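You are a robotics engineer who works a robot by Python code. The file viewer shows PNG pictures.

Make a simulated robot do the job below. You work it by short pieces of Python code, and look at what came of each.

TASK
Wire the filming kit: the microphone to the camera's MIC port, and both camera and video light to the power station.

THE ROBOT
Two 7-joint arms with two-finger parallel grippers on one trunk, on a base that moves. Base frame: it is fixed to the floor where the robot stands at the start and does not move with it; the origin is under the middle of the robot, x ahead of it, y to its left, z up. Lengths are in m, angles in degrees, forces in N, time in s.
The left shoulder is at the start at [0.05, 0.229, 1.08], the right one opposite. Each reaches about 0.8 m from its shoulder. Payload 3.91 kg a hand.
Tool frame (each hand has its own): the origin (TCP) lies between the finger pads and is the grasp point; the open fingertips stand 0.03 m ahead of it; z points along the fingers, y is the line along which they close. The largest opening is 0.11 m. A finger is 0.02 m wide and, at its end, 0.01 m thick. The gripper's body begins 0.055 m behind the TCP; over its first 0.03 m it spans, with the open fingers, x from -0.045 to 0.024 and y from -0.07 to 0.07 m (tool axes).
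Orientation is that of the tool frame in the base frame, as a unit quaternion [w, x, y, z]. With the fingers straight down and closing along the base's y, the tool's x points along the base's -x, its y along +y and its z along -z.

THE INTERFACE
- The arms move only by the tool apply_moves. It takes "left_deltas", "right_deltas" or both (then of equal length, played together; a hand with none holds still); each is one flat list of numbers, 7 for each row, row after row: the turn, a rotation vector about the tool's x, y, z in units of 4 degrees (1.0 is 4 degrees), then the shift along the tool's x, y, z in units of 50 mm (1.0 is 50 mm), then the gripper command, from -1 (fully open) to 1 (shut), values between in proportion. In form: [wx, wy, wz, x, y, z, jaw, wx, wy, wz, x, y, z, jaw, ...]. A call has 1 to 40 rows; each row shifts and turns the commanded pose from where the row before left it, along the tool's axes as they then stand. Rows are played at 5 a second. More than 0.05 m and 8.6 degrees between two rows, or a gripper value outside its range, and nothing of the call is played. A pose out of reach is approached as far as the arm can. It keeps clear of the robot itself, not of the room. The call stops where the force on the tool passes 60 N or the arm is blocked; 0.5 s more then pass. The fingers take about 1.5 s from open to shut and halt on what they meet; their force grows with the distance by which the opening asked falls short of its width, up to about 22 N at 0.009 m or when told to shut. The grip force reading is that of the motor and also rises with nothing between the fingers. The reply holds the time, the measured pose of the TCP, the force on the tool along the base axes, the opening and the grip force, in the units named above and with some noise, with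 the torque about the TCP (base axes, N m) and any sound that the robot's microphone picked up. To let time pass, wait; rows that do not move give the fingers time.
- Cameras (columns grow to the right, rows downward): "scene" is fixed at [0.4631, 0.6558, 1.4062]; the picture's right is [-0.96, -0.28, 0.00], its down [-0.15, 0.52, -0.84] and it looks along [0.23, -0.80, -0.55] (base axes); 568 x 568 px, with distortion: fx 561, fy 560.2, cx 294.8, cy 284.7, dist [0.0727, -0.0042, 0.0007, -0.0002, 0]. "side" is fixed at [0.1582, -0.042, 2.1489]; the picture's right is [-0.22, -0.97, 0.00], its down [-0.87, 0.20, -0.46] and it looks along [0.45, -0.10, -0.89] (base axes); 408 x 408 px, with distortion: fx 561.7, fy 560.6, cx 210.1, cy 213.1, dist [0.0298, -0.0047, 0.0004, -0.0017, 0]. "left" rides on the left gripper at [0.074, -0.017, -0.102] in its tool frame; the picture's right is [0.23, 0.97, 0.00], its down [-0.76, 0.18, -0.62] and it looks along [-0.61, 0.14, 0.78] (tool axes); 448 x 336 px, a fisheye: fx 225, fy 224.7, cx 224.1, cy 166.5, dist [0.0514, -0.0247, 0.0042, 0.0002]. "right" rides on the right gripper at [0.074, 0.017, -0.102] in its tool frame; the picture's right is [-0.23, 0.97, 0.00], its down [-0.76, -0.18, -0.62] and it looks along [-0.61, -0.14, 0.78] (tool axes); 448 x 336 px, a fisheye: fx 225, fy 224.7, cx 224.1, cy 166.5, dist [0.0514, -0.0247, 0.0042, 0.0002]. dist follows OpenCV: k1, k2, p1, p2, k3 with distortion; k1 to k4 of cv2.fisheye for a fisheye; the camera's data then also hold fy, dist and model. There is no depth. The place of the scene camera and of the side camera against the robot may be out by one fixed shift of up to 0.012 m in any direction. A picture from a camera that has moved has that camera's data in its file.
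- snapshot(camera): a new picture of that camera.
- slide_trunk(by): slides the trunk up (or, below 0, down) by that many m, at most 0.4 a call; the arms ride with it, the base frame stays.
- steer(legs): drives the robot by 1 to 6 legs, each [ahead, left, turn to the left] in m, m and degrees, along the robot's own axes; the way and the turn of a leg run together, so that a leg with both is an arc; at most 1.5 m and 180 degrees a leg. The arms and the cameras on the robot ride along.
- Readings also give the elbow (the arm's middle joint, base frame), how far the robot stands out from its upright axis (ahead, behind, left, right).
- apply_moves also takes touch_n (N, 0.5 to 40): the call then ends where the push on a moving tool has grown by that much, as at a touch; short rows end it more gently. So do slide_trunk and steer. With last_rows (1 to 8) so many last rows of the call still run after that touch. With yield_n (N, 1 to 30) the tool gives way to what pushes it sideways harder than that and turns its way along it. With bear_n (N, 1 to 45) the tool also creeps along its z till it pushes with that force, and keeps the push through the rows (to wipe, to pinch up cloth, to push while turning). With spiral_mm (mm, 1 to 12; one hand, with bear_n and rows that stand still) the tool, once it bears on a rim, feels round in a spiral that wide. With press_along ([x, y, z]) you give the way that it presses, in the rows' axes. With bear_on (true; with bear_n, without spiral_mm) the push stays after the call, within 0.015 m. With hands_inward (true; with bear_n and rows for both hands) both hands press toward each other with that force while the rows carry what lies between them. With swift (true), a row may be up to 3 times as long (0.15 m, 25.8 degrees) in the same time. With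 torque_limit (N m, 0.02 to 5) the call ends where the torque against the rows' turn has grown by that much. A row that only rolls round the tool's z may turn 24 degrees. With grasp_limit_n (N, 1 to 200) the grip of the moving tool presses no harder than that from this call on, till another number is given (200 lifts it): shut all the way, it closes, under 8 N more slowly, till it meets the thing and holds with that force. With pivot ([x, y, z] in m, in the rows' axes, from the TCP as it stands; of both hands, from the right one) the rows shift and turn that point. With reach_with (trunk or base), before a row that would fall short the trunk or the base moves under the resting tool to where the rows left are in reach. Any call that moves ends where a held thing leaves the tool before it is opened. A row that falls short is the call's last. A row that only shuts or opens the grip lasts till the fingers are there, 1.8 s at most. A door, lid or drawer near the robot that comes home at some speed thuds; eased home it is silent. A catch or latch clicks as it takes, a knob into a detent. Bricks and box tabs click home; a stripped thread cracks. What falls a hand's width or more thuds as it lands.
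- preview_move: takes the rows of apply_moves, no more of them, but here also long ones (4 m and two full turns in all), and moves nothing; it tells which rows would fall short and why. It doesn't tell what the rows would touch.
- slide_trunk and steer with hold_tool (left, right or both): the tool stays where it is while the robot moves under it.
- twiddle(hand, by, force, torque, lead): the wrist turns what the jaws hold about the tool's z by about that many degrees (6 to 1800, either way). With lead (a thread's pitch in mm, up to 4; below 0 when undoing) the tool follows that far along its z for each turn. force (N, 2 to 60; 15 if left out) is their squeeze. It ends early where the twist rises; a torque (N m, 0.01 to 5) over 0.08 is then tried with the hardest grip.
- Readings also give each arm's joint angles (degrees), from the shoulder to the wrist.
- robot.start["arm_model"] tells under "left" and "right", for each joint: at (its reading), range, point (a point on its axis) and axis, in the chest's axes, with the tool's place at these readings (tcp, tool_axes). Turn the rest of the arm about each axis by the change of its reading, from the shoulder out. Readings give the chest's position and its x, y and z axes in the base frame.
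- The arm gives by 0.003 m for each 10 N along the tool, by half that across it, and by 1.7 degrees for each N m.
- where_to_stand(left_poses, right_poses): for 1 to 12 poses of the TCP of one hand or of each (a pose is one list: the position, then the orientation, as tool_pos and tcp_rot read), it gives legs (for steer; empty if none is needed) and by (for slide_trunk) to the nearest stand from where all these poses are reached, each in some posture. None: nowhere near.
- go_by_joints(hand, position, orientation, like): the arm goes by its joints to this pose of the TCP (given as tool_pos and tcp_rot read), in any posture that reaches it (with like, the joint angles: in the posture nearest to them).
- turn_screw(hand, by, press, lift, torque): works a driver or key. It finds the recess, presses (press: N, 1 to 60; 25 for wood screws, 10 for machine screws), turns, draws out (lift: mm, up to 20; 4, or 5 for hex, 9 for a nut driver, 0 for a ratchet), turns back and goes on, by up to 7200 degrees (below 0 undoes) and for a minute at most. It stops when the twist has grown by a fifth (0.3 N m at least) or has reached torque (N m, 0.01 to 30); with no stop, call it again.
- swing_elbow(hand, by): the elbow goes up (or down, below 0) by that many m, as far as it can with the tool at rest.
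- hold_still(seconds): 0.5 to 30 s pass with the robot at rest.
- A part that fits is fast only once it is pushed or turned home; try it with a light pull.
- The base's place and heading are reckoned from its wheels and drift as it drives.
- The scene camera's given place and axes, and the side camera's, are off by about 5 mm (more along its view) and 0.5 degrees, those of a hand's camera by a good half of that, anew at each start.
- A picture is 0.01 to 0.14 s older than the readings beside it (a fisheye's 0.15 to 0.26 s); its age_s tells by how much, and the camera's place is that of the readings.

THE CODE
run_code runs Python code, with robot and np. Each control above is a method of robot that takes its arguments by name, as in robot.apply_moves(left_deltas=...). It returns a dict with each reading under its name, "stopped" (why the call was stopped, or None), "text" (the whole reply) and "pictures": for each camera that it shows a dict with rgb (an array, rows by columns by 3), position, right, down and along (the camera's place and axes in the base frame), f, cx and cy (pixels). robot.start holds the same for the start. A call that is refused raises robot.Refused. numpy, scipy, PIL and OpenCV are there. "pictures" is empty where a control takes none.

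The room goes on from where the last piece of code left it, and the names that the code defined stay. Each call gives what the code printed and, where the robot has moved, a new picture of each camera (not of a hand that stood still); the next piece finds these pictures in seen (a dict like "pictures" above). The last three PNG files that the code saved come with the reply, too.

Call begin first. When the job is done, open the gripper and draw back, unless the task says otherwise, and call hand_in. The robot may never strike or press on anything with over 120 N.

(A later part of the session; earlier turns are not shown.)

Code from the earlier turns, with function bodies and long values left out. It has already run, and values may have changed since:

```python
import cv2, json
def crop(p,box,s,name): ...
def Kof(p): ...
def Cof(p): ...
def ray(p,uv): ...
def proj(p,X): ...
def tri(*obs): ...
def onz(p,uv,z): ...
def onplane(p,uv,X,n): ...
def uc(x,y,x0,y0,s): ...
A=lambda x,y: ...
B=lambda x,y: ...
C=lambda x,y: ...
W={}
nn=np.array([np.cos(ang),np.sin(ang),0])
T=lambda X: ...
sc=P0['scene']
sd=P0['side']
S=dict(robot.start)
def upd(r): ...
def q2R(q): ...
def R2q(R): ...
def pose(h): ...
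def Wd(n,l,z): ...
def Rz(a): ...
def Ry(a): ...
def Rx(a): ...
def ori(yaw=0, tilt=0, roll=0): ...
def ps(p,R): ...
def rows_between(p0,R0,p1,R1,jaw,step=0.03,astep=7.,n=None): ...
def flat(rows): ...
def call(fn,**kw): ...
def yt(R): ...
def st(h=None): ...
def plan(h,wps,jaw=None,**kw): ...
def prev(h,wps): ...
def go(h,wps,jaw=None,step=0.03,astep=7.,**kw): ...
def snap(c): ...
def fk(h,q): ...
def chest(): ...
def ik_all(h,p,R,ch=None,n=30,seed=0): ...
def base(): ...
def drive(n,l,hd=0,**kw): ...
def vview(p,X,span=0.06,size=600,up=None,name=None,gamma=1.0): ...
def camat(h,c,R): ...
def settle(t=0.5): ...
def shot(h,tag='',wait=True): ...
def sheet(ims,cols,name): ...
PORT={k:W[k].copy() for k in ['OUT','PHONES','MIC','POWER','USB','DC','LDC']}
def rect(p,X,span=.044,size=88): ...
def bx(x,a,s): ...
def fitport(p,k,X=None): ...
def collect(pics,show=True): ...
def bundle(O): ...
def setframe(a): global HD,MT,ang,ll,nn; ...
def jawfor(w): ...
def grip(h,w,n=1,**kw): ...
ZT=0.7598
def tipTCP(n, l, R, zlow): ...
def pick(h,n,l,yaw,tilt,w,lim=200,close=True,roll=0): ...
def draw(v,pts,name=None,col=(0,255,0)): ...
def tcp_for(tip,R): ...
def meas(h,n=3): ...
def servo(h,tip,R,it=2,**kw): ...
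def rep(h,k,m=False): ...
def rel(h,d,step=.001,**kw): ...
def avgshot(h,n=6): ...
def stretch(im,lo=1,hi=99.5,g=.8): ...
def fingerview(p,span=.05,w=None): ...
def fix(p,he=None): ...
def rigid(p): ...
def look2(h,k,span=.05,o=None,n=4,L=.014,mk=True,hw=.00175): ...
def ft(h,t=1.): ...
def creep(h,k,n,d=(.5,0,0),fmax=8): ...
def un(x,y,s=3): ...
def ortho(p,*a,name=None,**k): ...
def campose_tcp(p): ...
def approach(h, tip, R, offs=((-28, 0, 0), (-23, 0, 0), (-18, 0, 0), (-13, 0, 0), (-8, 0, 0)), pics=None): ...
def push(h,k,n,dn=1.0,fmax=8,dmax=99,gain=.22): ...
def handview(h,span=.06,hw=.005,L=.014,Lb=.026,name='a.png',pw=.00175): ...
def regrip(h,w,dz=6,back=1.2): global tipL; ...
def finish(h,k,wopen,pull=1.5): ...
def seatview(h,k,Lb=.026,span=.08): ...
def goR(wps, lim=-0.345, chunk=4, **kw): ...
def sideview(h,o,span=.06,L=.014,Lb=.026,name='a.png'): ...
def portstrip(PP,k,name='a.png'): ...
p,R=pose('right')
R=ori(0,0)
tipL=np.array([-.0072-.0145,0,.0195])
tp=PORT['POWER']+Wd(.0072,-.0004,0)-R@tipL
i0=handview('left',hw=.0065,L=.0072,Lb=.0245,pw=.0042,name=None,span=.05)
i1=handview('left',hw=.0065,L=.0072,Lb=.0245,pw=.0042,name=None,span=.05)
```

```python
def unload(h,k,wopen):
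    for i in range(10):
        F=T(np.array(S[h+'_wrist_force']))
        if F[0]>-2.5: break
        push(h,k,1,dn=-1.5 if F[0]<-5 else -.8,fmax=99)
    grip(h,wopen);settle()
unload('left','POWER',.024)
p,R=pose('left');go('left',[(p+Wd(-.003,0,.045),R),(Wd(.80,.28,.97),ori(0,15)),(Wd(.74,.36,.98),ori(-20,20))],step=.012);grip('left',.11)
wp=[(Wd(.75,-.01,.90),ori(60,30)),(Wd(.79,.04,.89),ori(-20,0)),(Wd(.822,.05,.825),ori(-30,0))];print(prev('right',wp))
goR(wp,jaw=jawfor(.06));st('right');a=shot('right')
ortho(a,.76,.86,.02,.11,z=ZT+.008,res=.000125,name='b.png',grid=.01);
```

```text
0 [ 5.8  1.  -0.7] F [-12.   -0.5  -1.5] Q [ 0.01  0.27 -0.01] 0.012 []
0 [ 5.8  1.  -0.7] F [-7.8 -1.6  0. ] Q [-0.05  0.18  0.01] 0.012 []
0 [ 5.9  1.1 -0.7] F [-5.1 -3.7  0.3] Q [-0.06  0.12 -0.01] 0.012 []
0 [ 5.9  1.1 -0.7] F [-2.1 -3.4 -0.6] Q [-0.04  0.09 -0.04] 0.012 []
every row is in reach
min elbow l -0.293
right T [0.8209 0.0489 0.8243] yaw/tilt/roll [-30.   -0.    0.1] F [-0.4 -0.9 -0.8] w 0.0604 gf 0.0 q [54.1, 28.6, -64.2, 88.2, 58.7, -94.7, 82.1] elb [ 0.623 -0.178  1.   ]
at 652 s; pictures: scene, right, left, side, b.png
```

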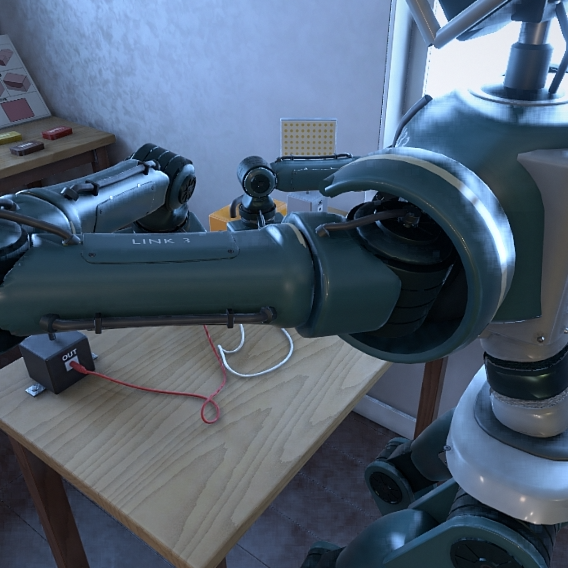

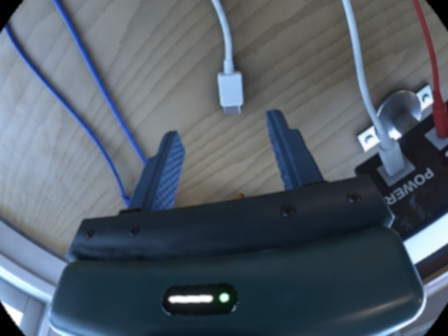

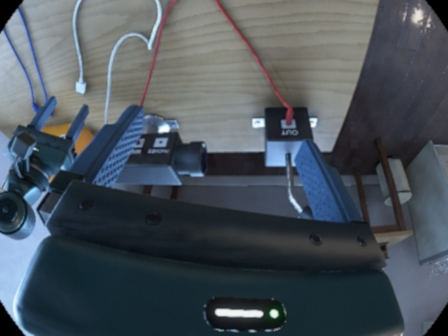

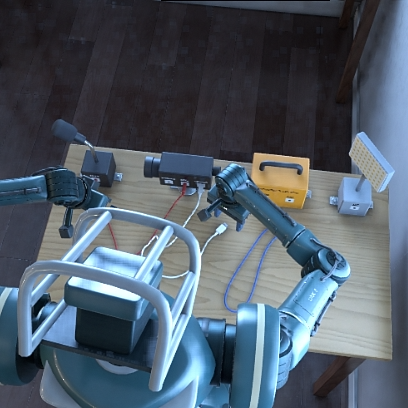

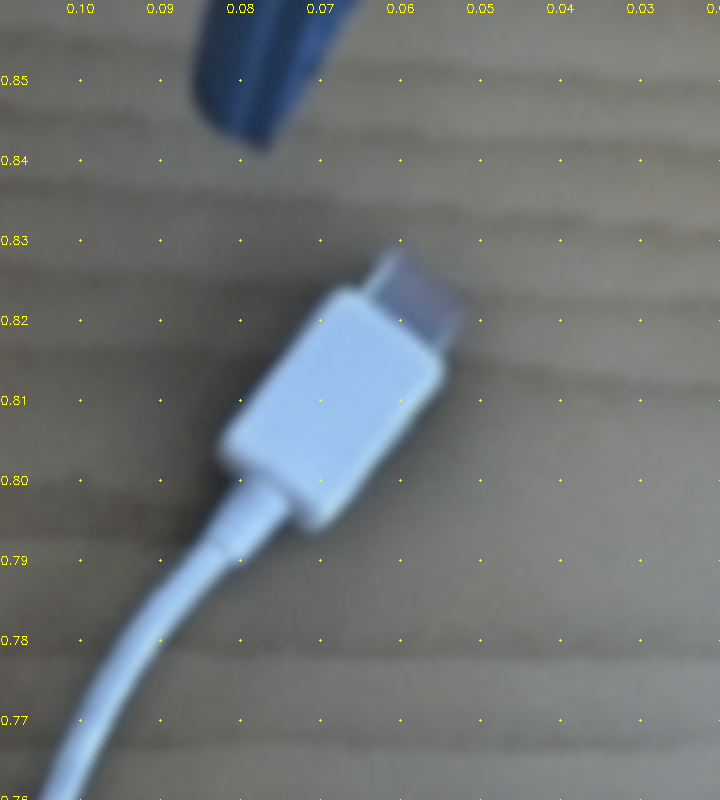

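```python
off=W['USB']-PORT['USB']
for a_,c_ in [((932,228),(927,243)),((1050,165),(1078,256)),((985,140),(1005,215)),((978,268),(882,292))]:
    print(T(tri((sc,A(*a_)),(sd,C(*c_)))[0]-off))
AX=Rz(-37.8)@nn;front=Wd(.8191,.0608,ZT+.004);c=T(front-AX*.0135)
ok=pick('right',c[0],c[1],-37.8,0,.03,lim=17)
tipL=np.array([-.022,0,.026]);axL=np.array([-1.,0,0])
UA=dict(hw=.008,L=.0085,Lb=.0247,pw=.006)
i0=handview('right',name=None,**UA)
if ok:
    p,R=pose('right');r=go('right',[(p+[0,0,.02],None),(Wd(.82,-.0,.83),ori(0,0))],step=.008,astep=4);st('right')
    i1=handview('right',name=None,**UA);sheet([i0,i1],2,'b.png')
    if not r['stopped']:
        PP=[];approach('right',PORT['USB'],ori(0,0),offs=((-28,5,0),(-23,5,0),(-18,5,0),(-13,5,0),(-8,5,0)),pics=PP);st('right')
        portstrip(PP,'USB')
```

```text
[ 0.9477 -0.0217  0.8686]
[ 0.9505 -0.1223  0.8683]
[ 0.9529 -0.0702  0.902 ]
[0.8991 0.0021 0.8719]
STOPPED: stopped in row 15 (right hand): the force on the tool changed by as much as was asked; the commanded pose now lies on the row's line, as far along as the tool got
low corner over table mm -0.1 xy err [ 0.3 -0.4 -0.1]
right T [0.8088 0.0692 0.7899] yaw/tilt/roll [-37.7  -0.1   0.2] F [-0.1 -0.1 -0.6] w 0.0161 gf 16.3 q [51.0, 26.1, -66.2, 87.2, 55.4, -91.7, 92.1] elb [ 0.619 -0.166  0.983]
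right T [ 0.8202 -0.0008  0.8309] yaw/tilt/roll [-0.2 -0.   0. ] F [ 0.   0.2 -0.1] w 0.0161 gf 16.2 q [56.0, 36.9, -66.3, 91.5, 63.4, -92.2, 49.8] elb [ 0.615 -0.218  1.018]
mean err mm [-0.55  0.54 -0.51] sd [0.57 0.65 0.64] rot [-0.23 -0.04 -0.02]
right T [ 0.8688 -0.032   0.8295] yaw/tilt/roll [-0.   0.  -0.2] F [-0.2 -0.2 -0.5] w 0.0161 gf 16.2 q [60.0, 34.9, -66.7, 77.9, 65.0, -89.7, 39.3] elb [ 0.626 -0.206  1.033]
at 671 s; pictures: scene, right, side, b.png, a.png
```

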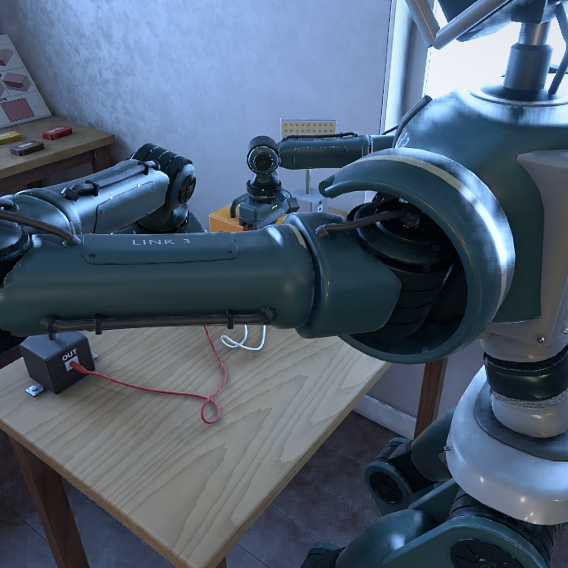

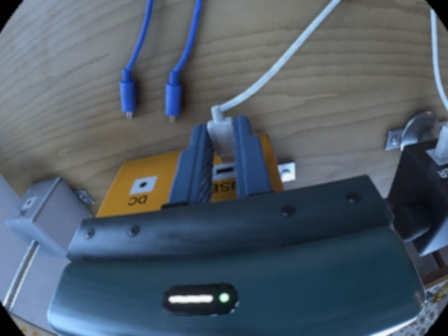

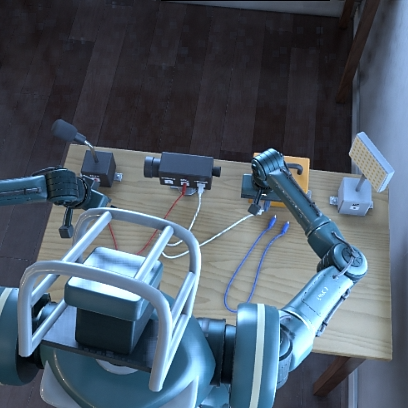

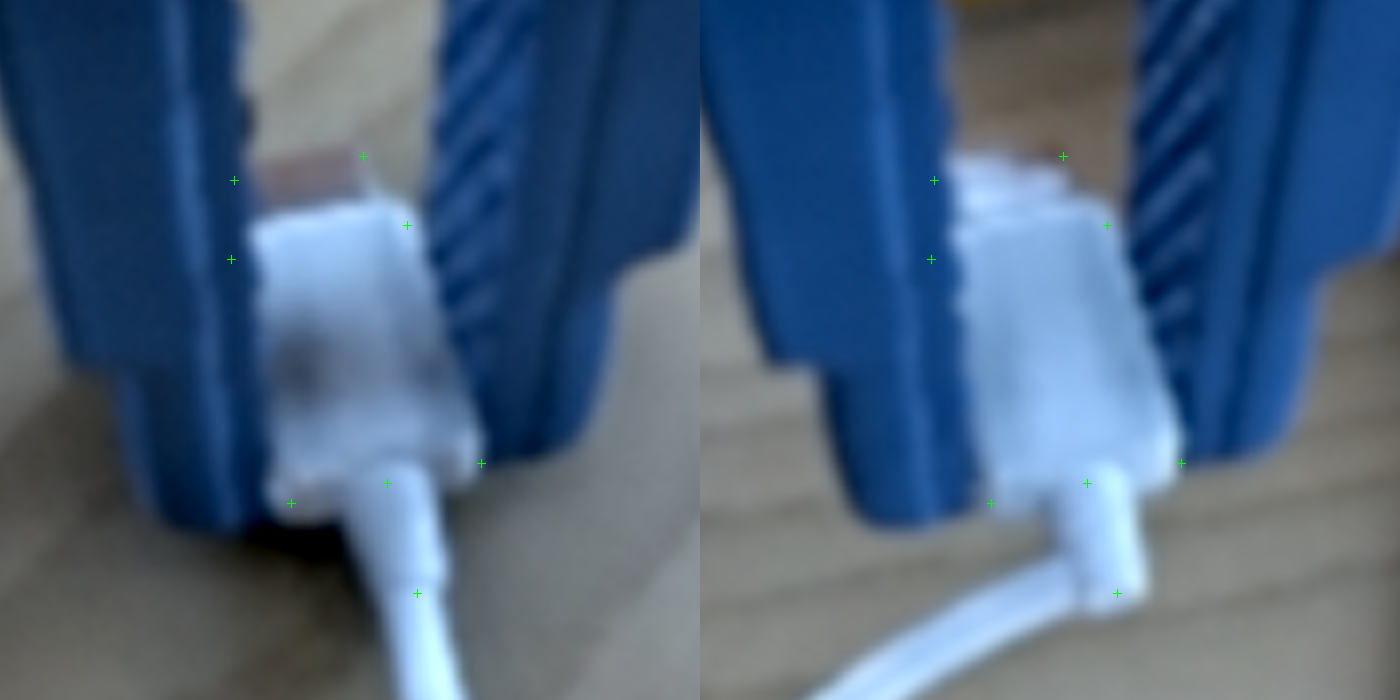

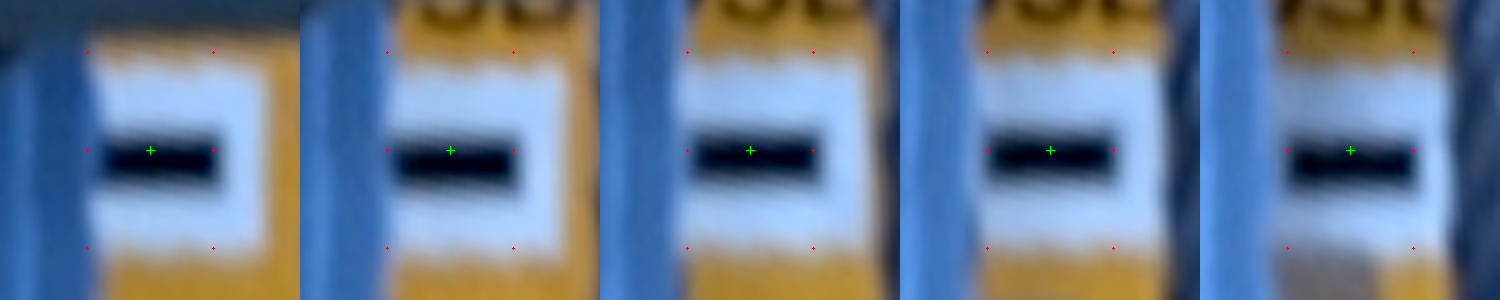

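```python
rel('right',(5,-5.8,-.7),step=.002);print(ft('right'))
i0=handview('right',name=None,span=.05,**UA)
creep('right','USB',7,d=(1.0,0,0),fmax=2.5)
i1=handview('right',name=None,span=.05,**UA);sheet([i0,i1],2,'b.png')
```

```text
(array([-0.4539, -0.4939,  0.3   ]), array([ 0.0165, -0.0151, -0.04  ]))
0 [-1.  -0.9 -0.8] F [-0.2 -0.3  0.4] Q [ 0.07 -0.04  0.03] 0.0161 []
1 [-1.4 -0.5 -0.6] F [-1.4 -0.8  0.4] Q [-0.02 -0.02 -0.01] 0.0161 []
2 [-0.3 -0.  -0.7] F [-2.5 -1.6  0.5] Q [-0.02  0.08 -0.02] 0.0161 []
at 678 s; pictures: scene, right, side, b.png
```

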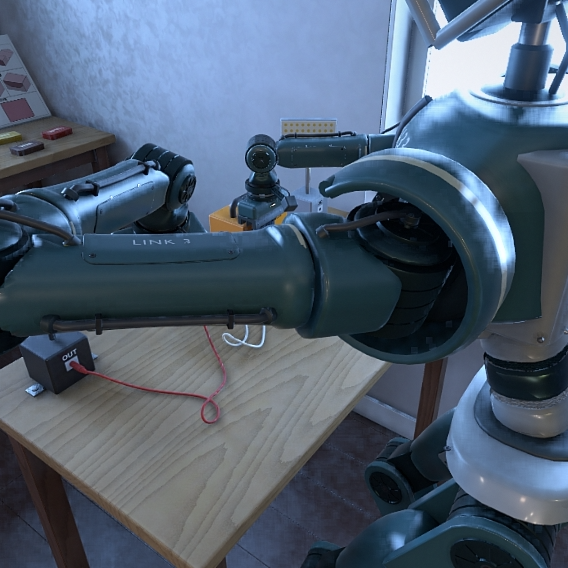

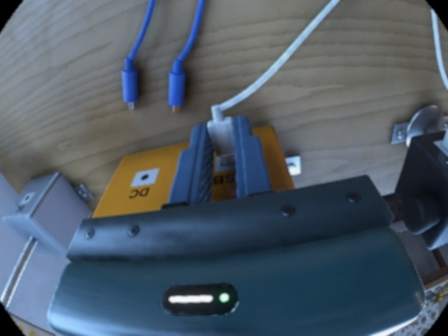

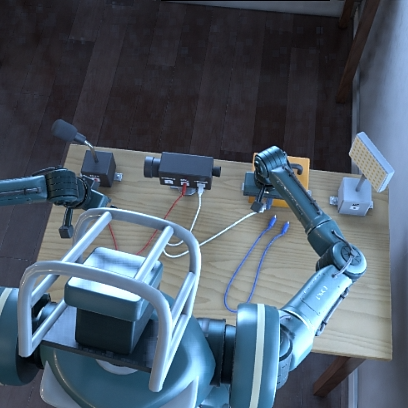

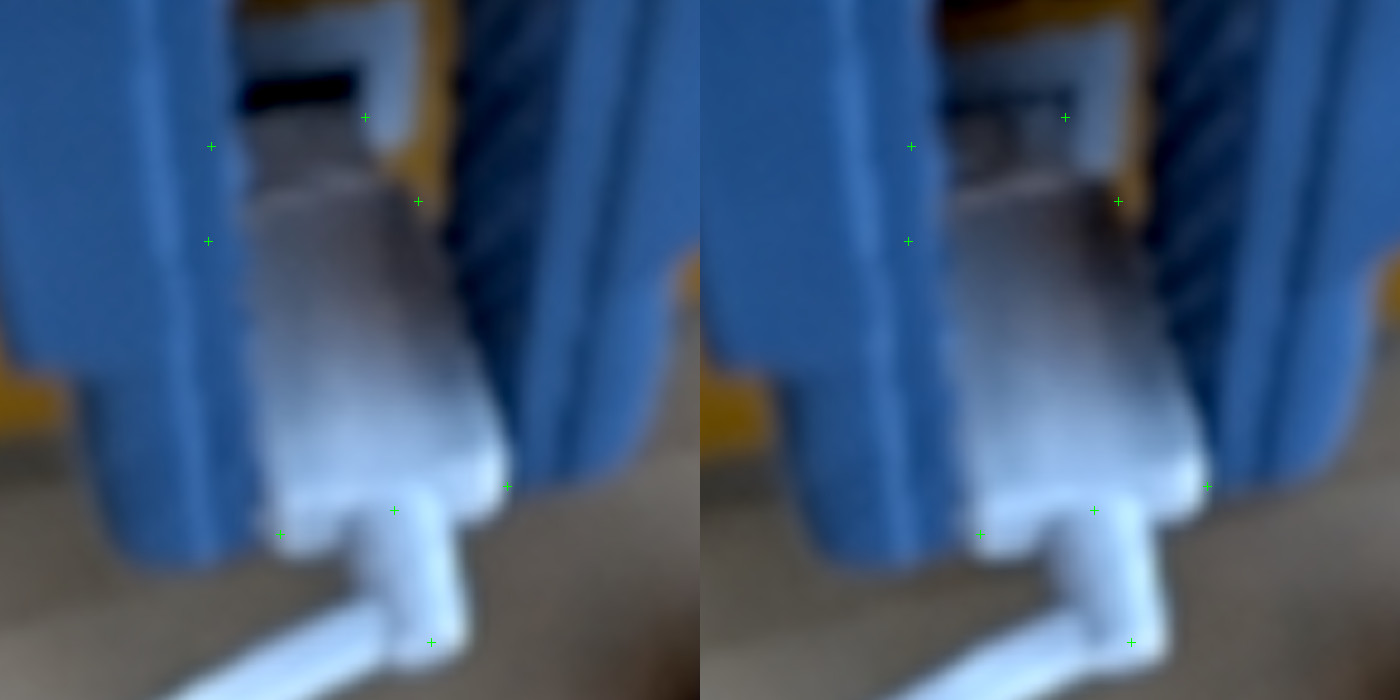

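```python
creep('right','USB',1,d=(-1.,-.6,.4))
push('right','USB',6,dn=.9,fmax=7,dmax=5)
i2=handview('right',name=None,span=.05,**UA);sheet([i1,i2],2,'b.png')
```

```text
0 [-0.3 -0.1 -0.7] F [-2.7  2.1 -1. ] Q [0.05 0.06 0.09] 0.0161 []
0 [-0.3 -0.2 -0.7] F [-2.3  1.5  0.7] Q [0.03 0.08 0.05] 0.0161 []
1 [-0.9 -0.4 -0.3] F [-3.2  0.2  0. ] Q [-0.    0.09  0.01] 0.0161 []
2 [ 0.1 -0.8 -0.1] F [-4.8 -0.4 -0.6] Q [0.   0.08 0.  ] 0.0161 []
3 [ 0.2 -0.8 -0. ] F [-6.5  0.6  0.5] Q [-0.03  0.17  0.  ] 0.0161 []
4 [ 1.3 -0.6 -1.5] F [-6.3  1.3  0.5] Q [-0.    0.17  0.02] 0.0161 []
5 [3.7 0.2 0.6] F [-7.5 -0.7  1.5] Q [-0.01  0.16  0.  ] 0.0161 []
at 687 s; pictures: scene, side, b.png
```

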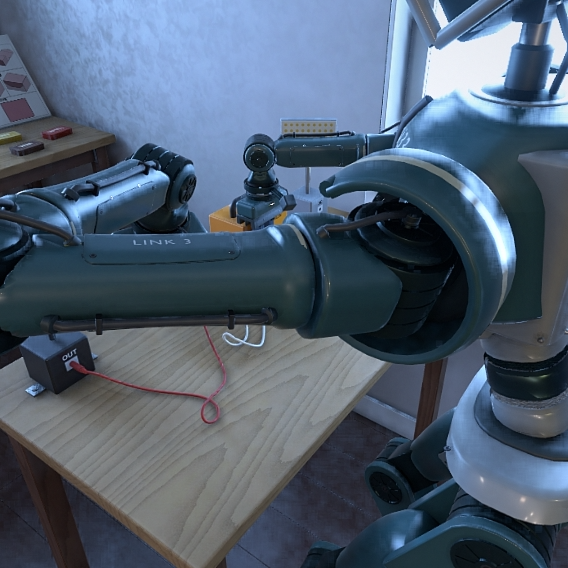

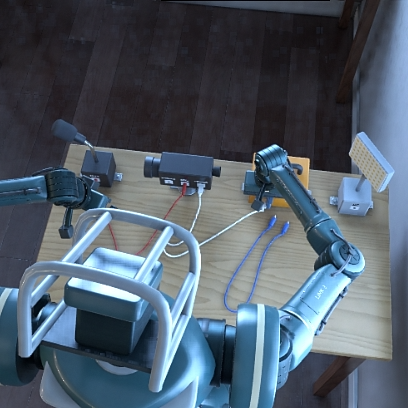

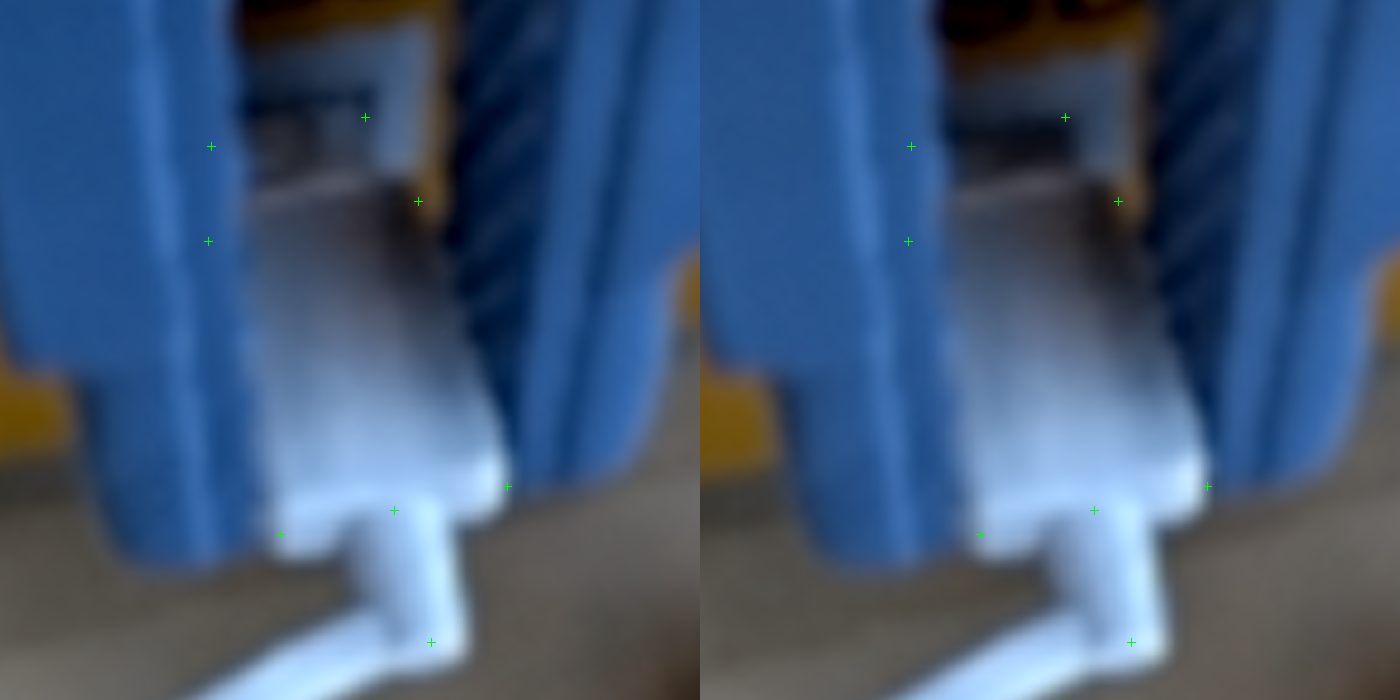

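```python
grip('right',0,grasp_limit_n=200);print(ft('right'),S['right_gripper_force'])
push('right','USB',12,dn=1.2,fmax=16)
i3=handview('right',name=None,span=.05,**UA);sheet([i2,i3],2,'b.png')
```

```text
(array([-7.7873,  0.7793,  1.6   ]), array([-0.0325,  0.1695, -0.01  ])) 16.7
0 [ 2.5 -0.   0.6] F [-10.2  -0.7   1.5] Q [-0.05  0.21 -0.05] 0.0161 []
1 [ 2.7 -0.   0.7] F [-10.5  -1.6  -0.5] Q [-0.    0.26 -0.03] 0.0161 []
2 [ 5.7  0.  -0.9] F [-9.  -0.2 -1.3] Q [ 0.02  0.24 -0.03] 0.0161 []
3 [ 5.8 -0.  -0.3] F [-8.6 -0.7  1. ] Q [0.   0.22 0.  ] 0.0161 ['heard: snap']
4 [ 5.8  0.4 -1.3] F [-9.1  0.9  1. ] Q [-0.    0.23 -0.02] 0.0161 []
5 [ 6.   0.3 -1.3] F [-12.9   0.7   1.9] Q [0.03 0.29 0.  ] 0.0161 []
6 [ 6.   0.3 -1.3] F [-13.1   0.    0.4] Q [-0.01  0.41 -0.03] 0.0161 []
7 [ 6.2  0.4 -0.7] F [-16.9  -0.4   0. ] Q [-0.    0.43  0.01] 0.0161 []
at 700 s; pictures: scene, right, side, b.png
```

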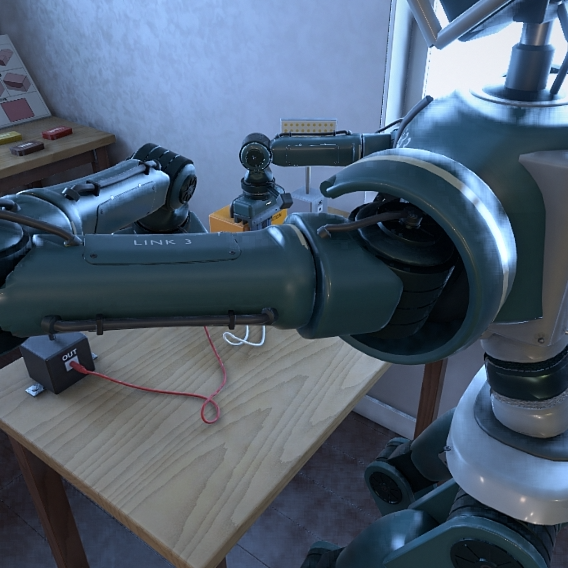

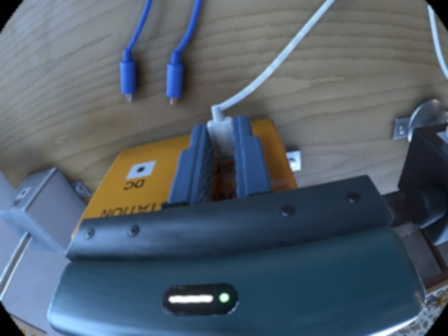

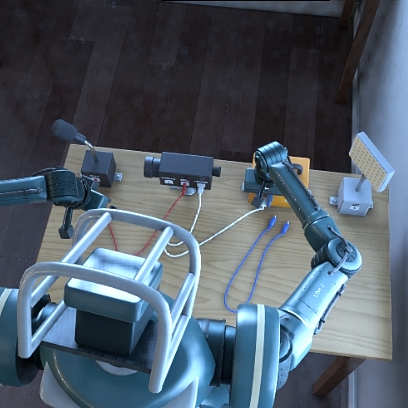

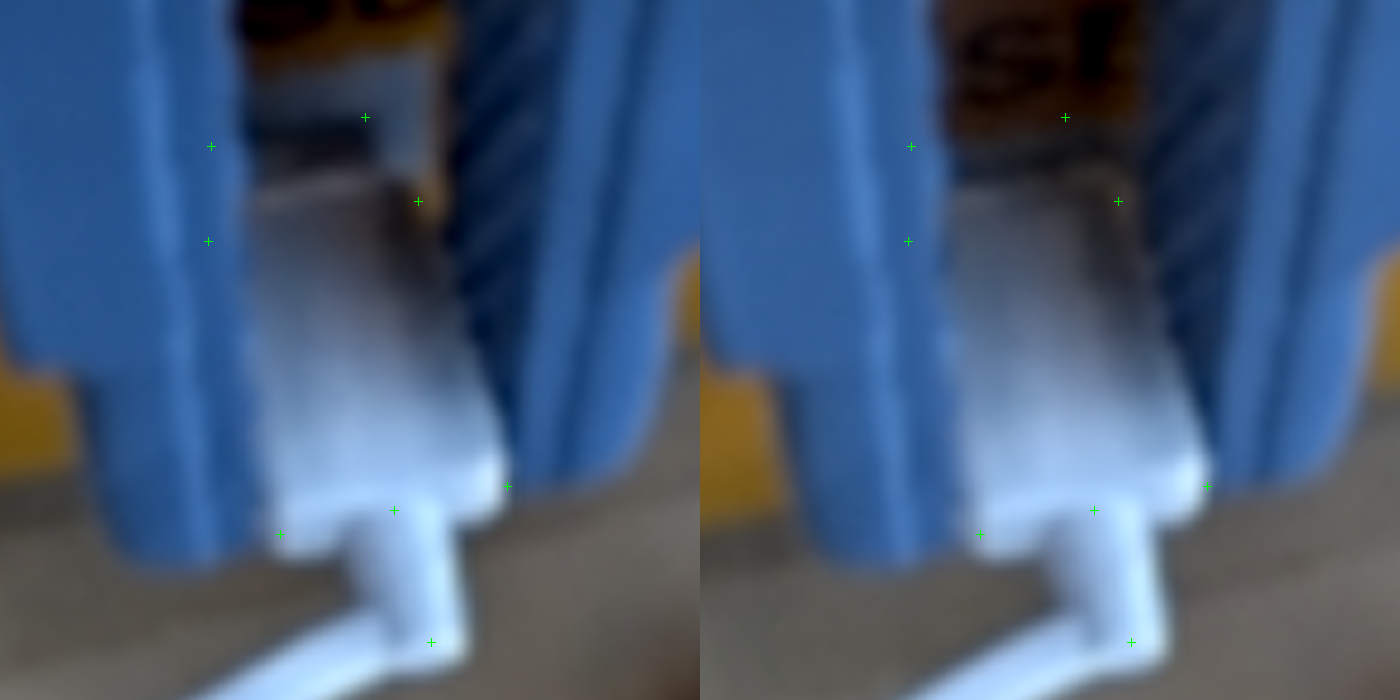

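```python
finish('right','USB',.03)
p,R=pose('right');go('right',[(p+Wd(-.004,0,.045),R)],step=.01);grip('right',.11)
goR([(Wd(.82,-.05,.88),ori(20,15)),(Wd(.82,-.06,.85),ori(35,30))]);settle();st('right')
sheet([seatview('right','USB',.0247)],1,'a.png')
goR([(Wd(.83,-.08,.84),ori(-15,0))]);a=shot('right');st('right')
ortho(a,.78,.90,-.14,-.02,z=ZT+.0055,res=.00015,name='b.png',grid=.01);
```

```text
0 [ 6.3  0.5 -0.7] F [-12.7   0.3   0.1] Q [-0.02  0.41  0.01] 0.0161 []
0 [ 6.3  0.4 -0.7] F [-8.   0.4 -0.9] Q [-0.    0.29  0.  ] 0.0161 []
0 [ 6.4  0.5 -0.6] F [-6.7  0.   0.5] Q [0.04 0.19 0.01] 0.0161 []
0 [ 6.3  0.3 -0.6] F [-3.8  1.5 -1.9] Q [0.05 0.15 0.03] 0.0161 []
0 [ 6.3  0.4 -0.6] F [-3.1 -0.9  0. ] Q [0.03 0.12 0.  ] 0.0161 []
0 [ 7.4 -0.4 -0.5] F [ 0.4 -0.1 -0.2] Q [ 0.01  0.04 -0.03] 0.0161 []
0 [ 7.4 -0.4 -0.5] F [ 2.2 -2.1 -0.3] Q [-0.05 -0.03  0.  ] 0.0161 []
0 [ 7.3 -0.4 -0.6] F [-4.2  0.3  1.2] Q [-0.01  0.12 -0.02] 0.0161 []
1 [ 7.3 -0.4 -0.6] F [-5.2 -0.5 -0.3] Q [ 0.01  0.1  -0.02] 0.0161 []
0 [ 7.3 -0.4 -0.5] F [ 0.5  0.5 -2.8] Q [0.03 0.06 0.02] 0.0161 []
min elbow l -0.313
right T [ 0.8193 -0.0602  0.8495] yaw/tilt/roll [35.4 30.3  0.1] F [-0.5 -0.7 -0.5] w 0.1099 gf 0.1 q [45.9, 62.0, -63.5, 108.9, 61.5, -53.8, 11.6] elb [ 0.517 -0.313  1.056]
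min elbow l -0.296
right T [ 0.8305 -0.0807  0.8397] yaw/tilt/roll [-15.4  -0.    0.1] F [ 0.  -0.6  0.2] w 0.1099 gf 0.1 q [54.2, 45.7, -61.7, 89.7, 65.9, -90.7, 54.4] elb [ 0.585 -0.259  1.036]
at 727 s; pictures: scene, right, side, a.png, b.png
```

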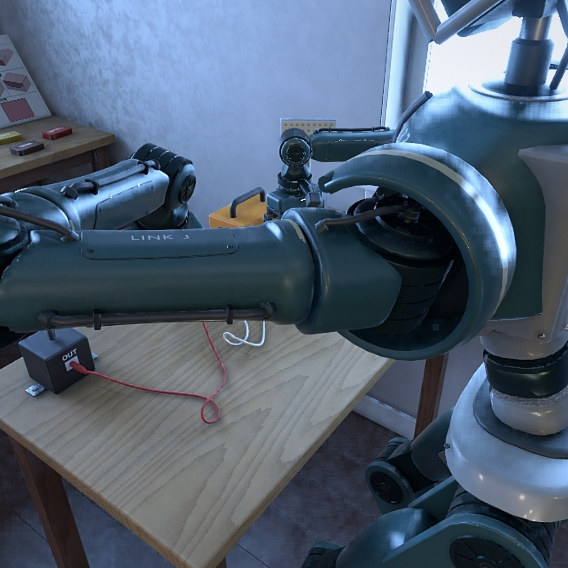

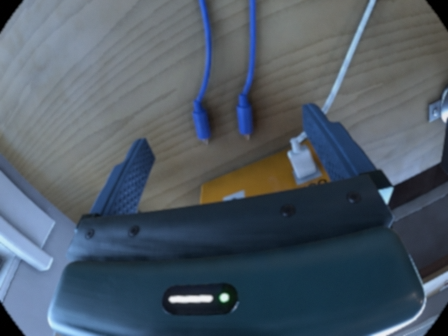

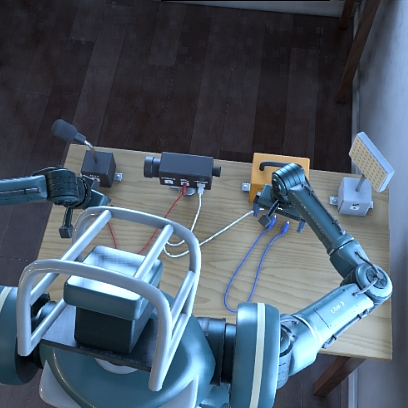

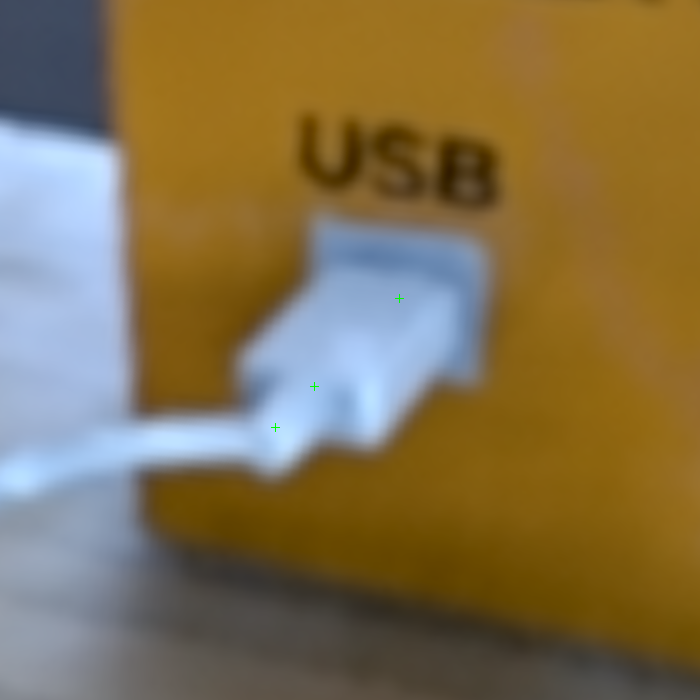

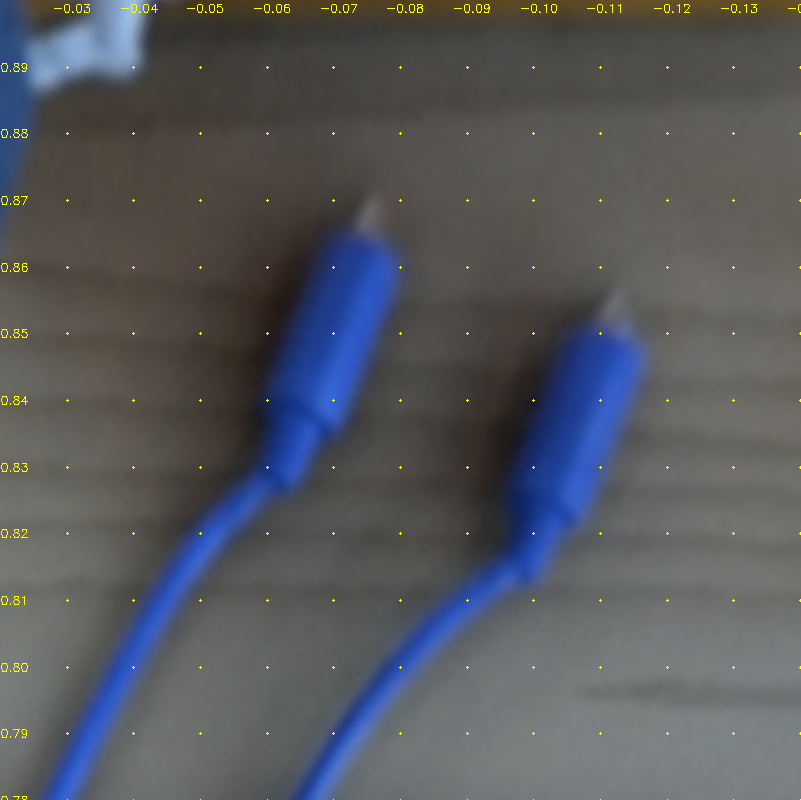

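```python
views=[((.80,-.17,.86),(-10,20)),((.82,-.27,.84),(0,28)),((.82,-.225,.845),(-30,30)),((.79,-.28,.85),(20,40)),((.79,-.26,.90),(0,10))]
print(prev('right',[(Wd(*a),ori(*b)) for a,b in views]))
CL=[]
for a,b in views:
    r=goR([(Wd(*a),ori(*b))],touch_n=6,step=.015);st('right')
    if r['stopped']: break
    CL.append(shot('right','ldc'))
sheet([c['rgb'][::-1,::-1] for c in CL],3,'b.png')
ob=[]
for c in CL:
    f=fitport(fix(c),'LDC')
    if f: print(f['q'].round(1),round(f['rms'],3),round(f['ncc'],2));ob.append((fix(c),f['uv'],f))
sheet([cv2.resize(stretch(o[2]['im']),None,fx=3,fy=3) for o in ob],5,'a.png')
```

```text
every row is in reach
min elbow l -0.332
right T [ 0.799  -0.1699  0.8604] yaw/tilt/roll [-10.   20.1  -0.2] F [ 1.3  0.2 -0.6] w 0.1099 gf 0.1 q [45.5, 69.1, -60.2, 110.1, 55.8, -70.8, 52.8] elb [ 0.491 -0.332  1.078]
elbow near wall [ 0.4566 -0.3466  1.1039]
-> [ 0.4409 -0.3358  1.0543]
min elbow l -0.347
right T [ 0.8196 -0.2696  0.8402] yaw/tilt/roll [ 0.2 27.7 -0.3] F [-0.1  0.2  0.6] w 0.1099 gf 0.1 q [15.1, 69.9, -26.7, 96.8, 60.0, -56.0, 19.8] elb [ 0.441 -0.336  1.054]
min elbow l -0.325
right T [ 0.8206 -0.2264  0.8439] yaw/tilt/roll [-30.3  29.9   0.1] F [-0.1  0.5 -0.9] w 0.1099 gf 0.1 q [19.1, 58.3, -28.0, 105.2, 33.9, -77.2, 61.3] elb [ 0.464 -0.306  1.007]
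elbow near wall [ 0.4151 -0.3529  1.108 ]
-> [ 0.3985 -0.3455  1.0621]
elbow near wall [ 0.3907 -0.3562  1.0897]
-> [ 0.3799 -0.3406  1.0444]
min elbow l -0.356
right T [ 0.7895 -0.2795  0.8506] yaw/tilt/roll [19.8 40.2 -0.1] F [-0.3 -0.6 -0.1] w 0.1099 gf 0.0 q [-18.1, 68.4, 6.7, 99.0, 79.7, -42.7, -18.8] elb [ 0.38  -0.341  1.044]
min elbow l -0.343
right T [ 0.791  -0.258   0.9007] yaw/tilt/roll [0.  9.5 0.1] F [-0.5  0.5 -0.5] w 0.1099 gf 0.0 q [24.9, 65.1, -19.7, 97.6, 65.8, -90.5, 16.4] elb [ 0.469 -0.325  1.046]
[ -0.6   2.2 124.3  51.3 151.4   1.8   1.7  11.5   9.1] 0.08 0.79
[ -1.    1.6 132.   50.3 164.2   1.3   1.3  11.2   9.2] 0.096 0.76
[  0.3   2.4 120.2  52.  153.2   1.6   1.4  11.4   9.3] 0.089 0.78
[  0.1   2.5 137.8  51.1 163.    1.3   1.3  11.3   9.2] 0.088 0.77
[ -1.8   3.  120.5  52.  154.1   1.6   1.9  11.5   9.3] 0.078 0.78
at 752 s; pictures: scene, right, side, b.png, a.png
```

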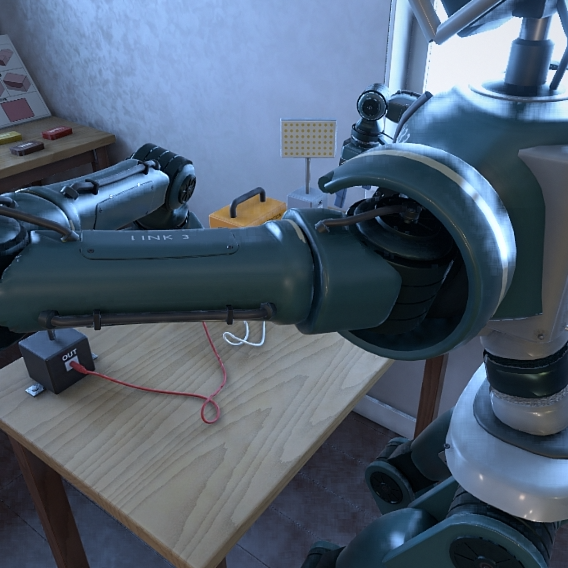

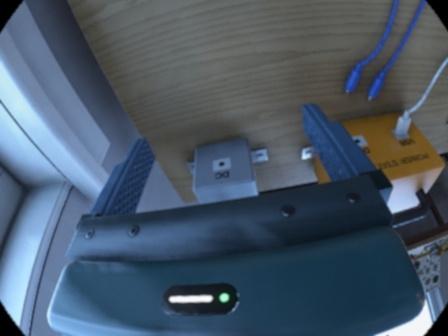

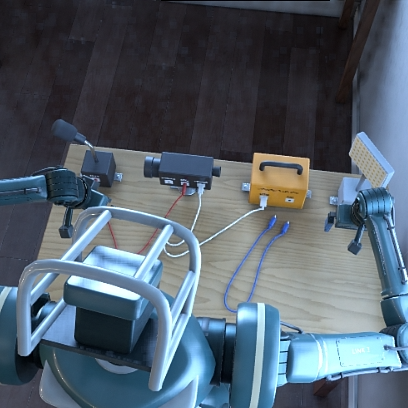

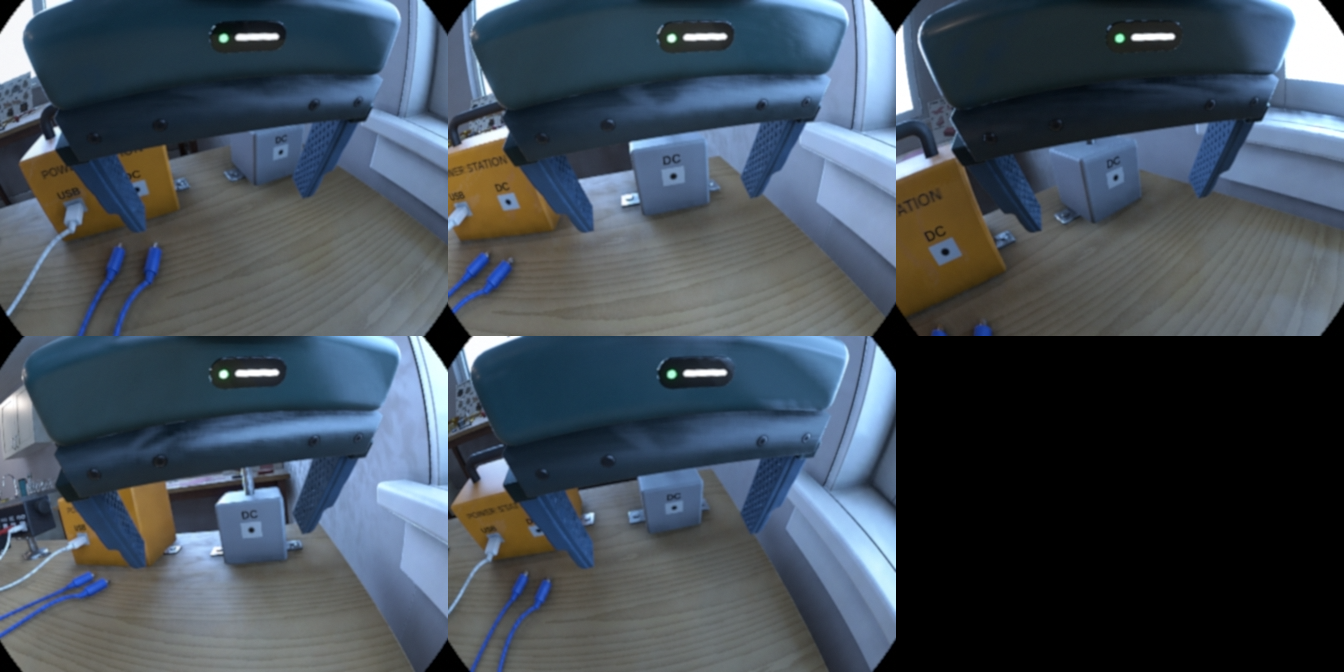

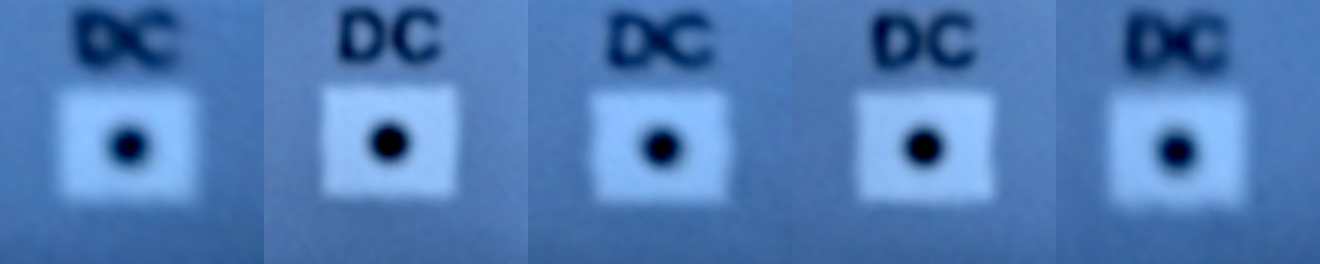

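```python
X,e=tri(*[(o[0],o[1]) for o in ob]);print(T(X),e);PORT['LDC']=X
off=W['LDC']-X
print('panel',[T(tri((sc,a),(sd,b))[0]-off).round(3) for a,b in [((281,119),C(1315,90)),((336,119),C(1445,240)),((335,157),C(1398,328)),((281,156),C(1278,178))]])
goR([(Wd(.80,-.18,.90),ori(-10,10))])
r=call('steer',legs=[[0,0.04,0]],touch_n=6);print(T(np.array(S['chest position'])),S['robot x, y, heading']);st()
goR([(Wd(.83,-.09,.85),ori(-5,12))]);a=shot('right');st('right')
f=fitport(fix(a),'DC');print(f['q'].round(1),f['rms'])
ortho(a,.78,.90,-.14,-.02,z=ZT+.0055,res=.00015,name='b.png',grid=.01);
```

```text
[ 0.8992 -0.2831  0.8018] [array([-0.1, -0.1]), array([-0.4, -0.5]), array([ 0.5, -0.1]), array([1. , 0.2]), array([-0.8,  0.4])]
panel [array([ 0.988, -0.244,  1.017]), array([ 0.89 , -0.322,  1.016]), array([ 0.883, -0.317,  0.928]), array([ 0.984, -0.24 ,  0.93 ])]
min elbow l -0.301
[0.3333 0.2199 1.1609] [0.3879, 0.0869, -19.7]
left T [0.7405 0.4015 0.9785] yaw/tilt/roll [-19.9  20.2  -0.1] F [-0.7 -0.2 -0.4] w 0.11 gf 0.1 q [104.9, 55.3, -107.4, 128.7, 76.8, -68.5, 55.2] elb [0.562 0.696 1.202]
right T [ 0.7985 -0.1414  0.8997] yaw/tilt/roll [-9.9 10.2 -0. ] F [1.2 0.  0.1] w 0.1099 gf 0.1 q [30.5, 55.7, -25.1, 104.7, 56.9, -97.8, 37.0] elb [ 0.502 -0.258  1.012]
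min elbow l -0.22
right T [ 0.8297 -0.0902  0.8501] yaw/tilt/roll [-4.9 12.2 -0.2] F [ 0.9 -0.3  0.1] w 0.1099 gf 0.0 q [32.9, 46.0, -32.8, 98.6, 48.0, -92.5, 34.5] elb [ 0.529 -0.22   0.984]
[  1.6   1.2  37.8 152.6 180.3   1.4   1.6  11.4   9.5] 0.028348802429752316
at 756 s; pictures: scene, right, left, side, b.png
```

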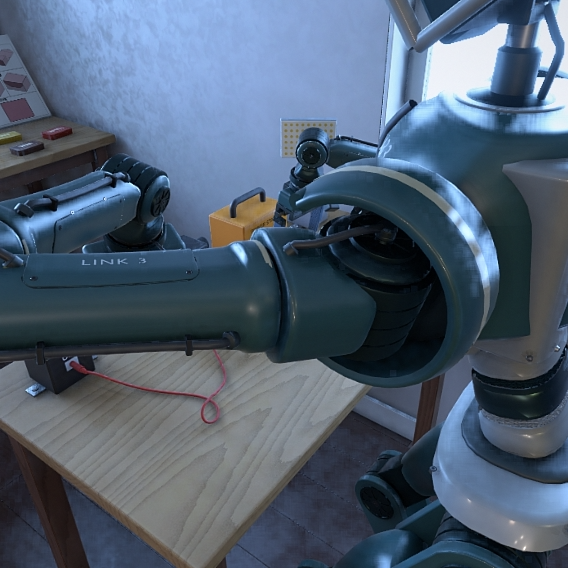

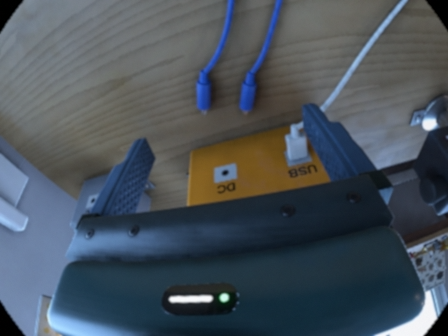

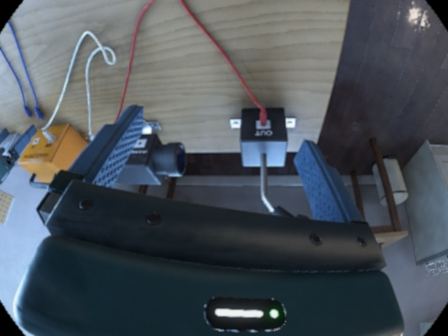

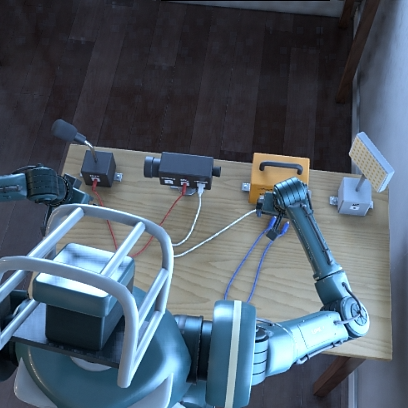

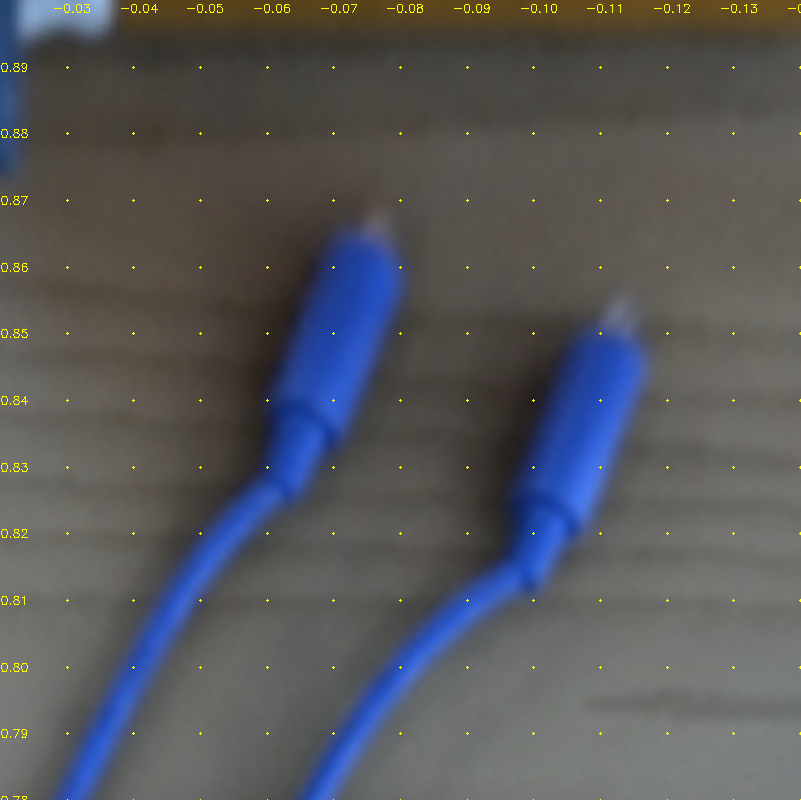

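```python
for k in('DC','LDC','USB'): PORT[k]=PORT[k]+Wd(-.0008,-.001,0)
ok=pick('right',.8321,-.1065,-8,0,.026,lim=14)
tipL=np.array([-.0235,0,.0243]);axL=np.array([-1.,0,0])
BL=dict(hw=.0057,L=.0095,Lb=.026,pw=.00275)
i0=handview('right',name=None,**BL)
if ok:
    p,R=pose('right');r=go('right',[(p+[0,0,.02],None),(Wd(.83,-.105,.829),ori(0,0))],step=.008,astep=4);st('right')
    i1=handview('right',name=None,**BL);sheet([i0,i1],2,'b.png')
    if not r['stopped']:
        PP=[];approach('right',PORT['DC'],ori(0,0),offs=((-28,5,0),(-23,5,0),(-18,5,0),(-13,5,0),(-8,5,0)),pics=PP);st('right')
        portstrip(PP,'DC')
```

```text
STOPPED: stopped in row 15 (right hand): the force on the tool changed by as much as was asked; the commanded pose now lies on the row's line, as far along as the tool got
low corner over table mm 1.3 xy err [0.7 0.5 1.3]
right T [ 0.8324 -0.1056  0.7912] yaw/tilt/roll [-7.9 -0.1  0.2] F [-0.1  0.8 -0.9] w 0.0112 gf 13.2 q [35.6, 40.5, -35.5, 81.1, 50.6, -94.0, 28.8] elb [ 0.547 -0.197  0.97 ]
right T [ 0.8299 -0.1043  0.8293] yaw/tilt/roll [ 0.2 -0.1 -0.1] F [ 0.2 -0.2 -0.7] w 0.0112 gf 12.8 q [38.2, 42.6, -35.5, 85.6, 53.3, -98.9, 23.3] elb [ 0.549 -0.211  0.981]
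mean err mm [ 0.67 -1.23 -1.47] sd [0.9  0.88 0.69] rot [-0.04  0.23  0.  ]
right T [ 0.8677 -0.1041  0.829 ] yaw/tilt/roll [-0.5  0.2  0.2] F [ 0.7 -0.8  0. ] w 0.0112 gf 13.0 q [44.2, 37.7, -37.1, 74.9, 51.1, -97.5, 19.2] elb [ 0.578 -0.186  0.993]
at 773 s; pictures: scene, right, side, b.png, a.png
```

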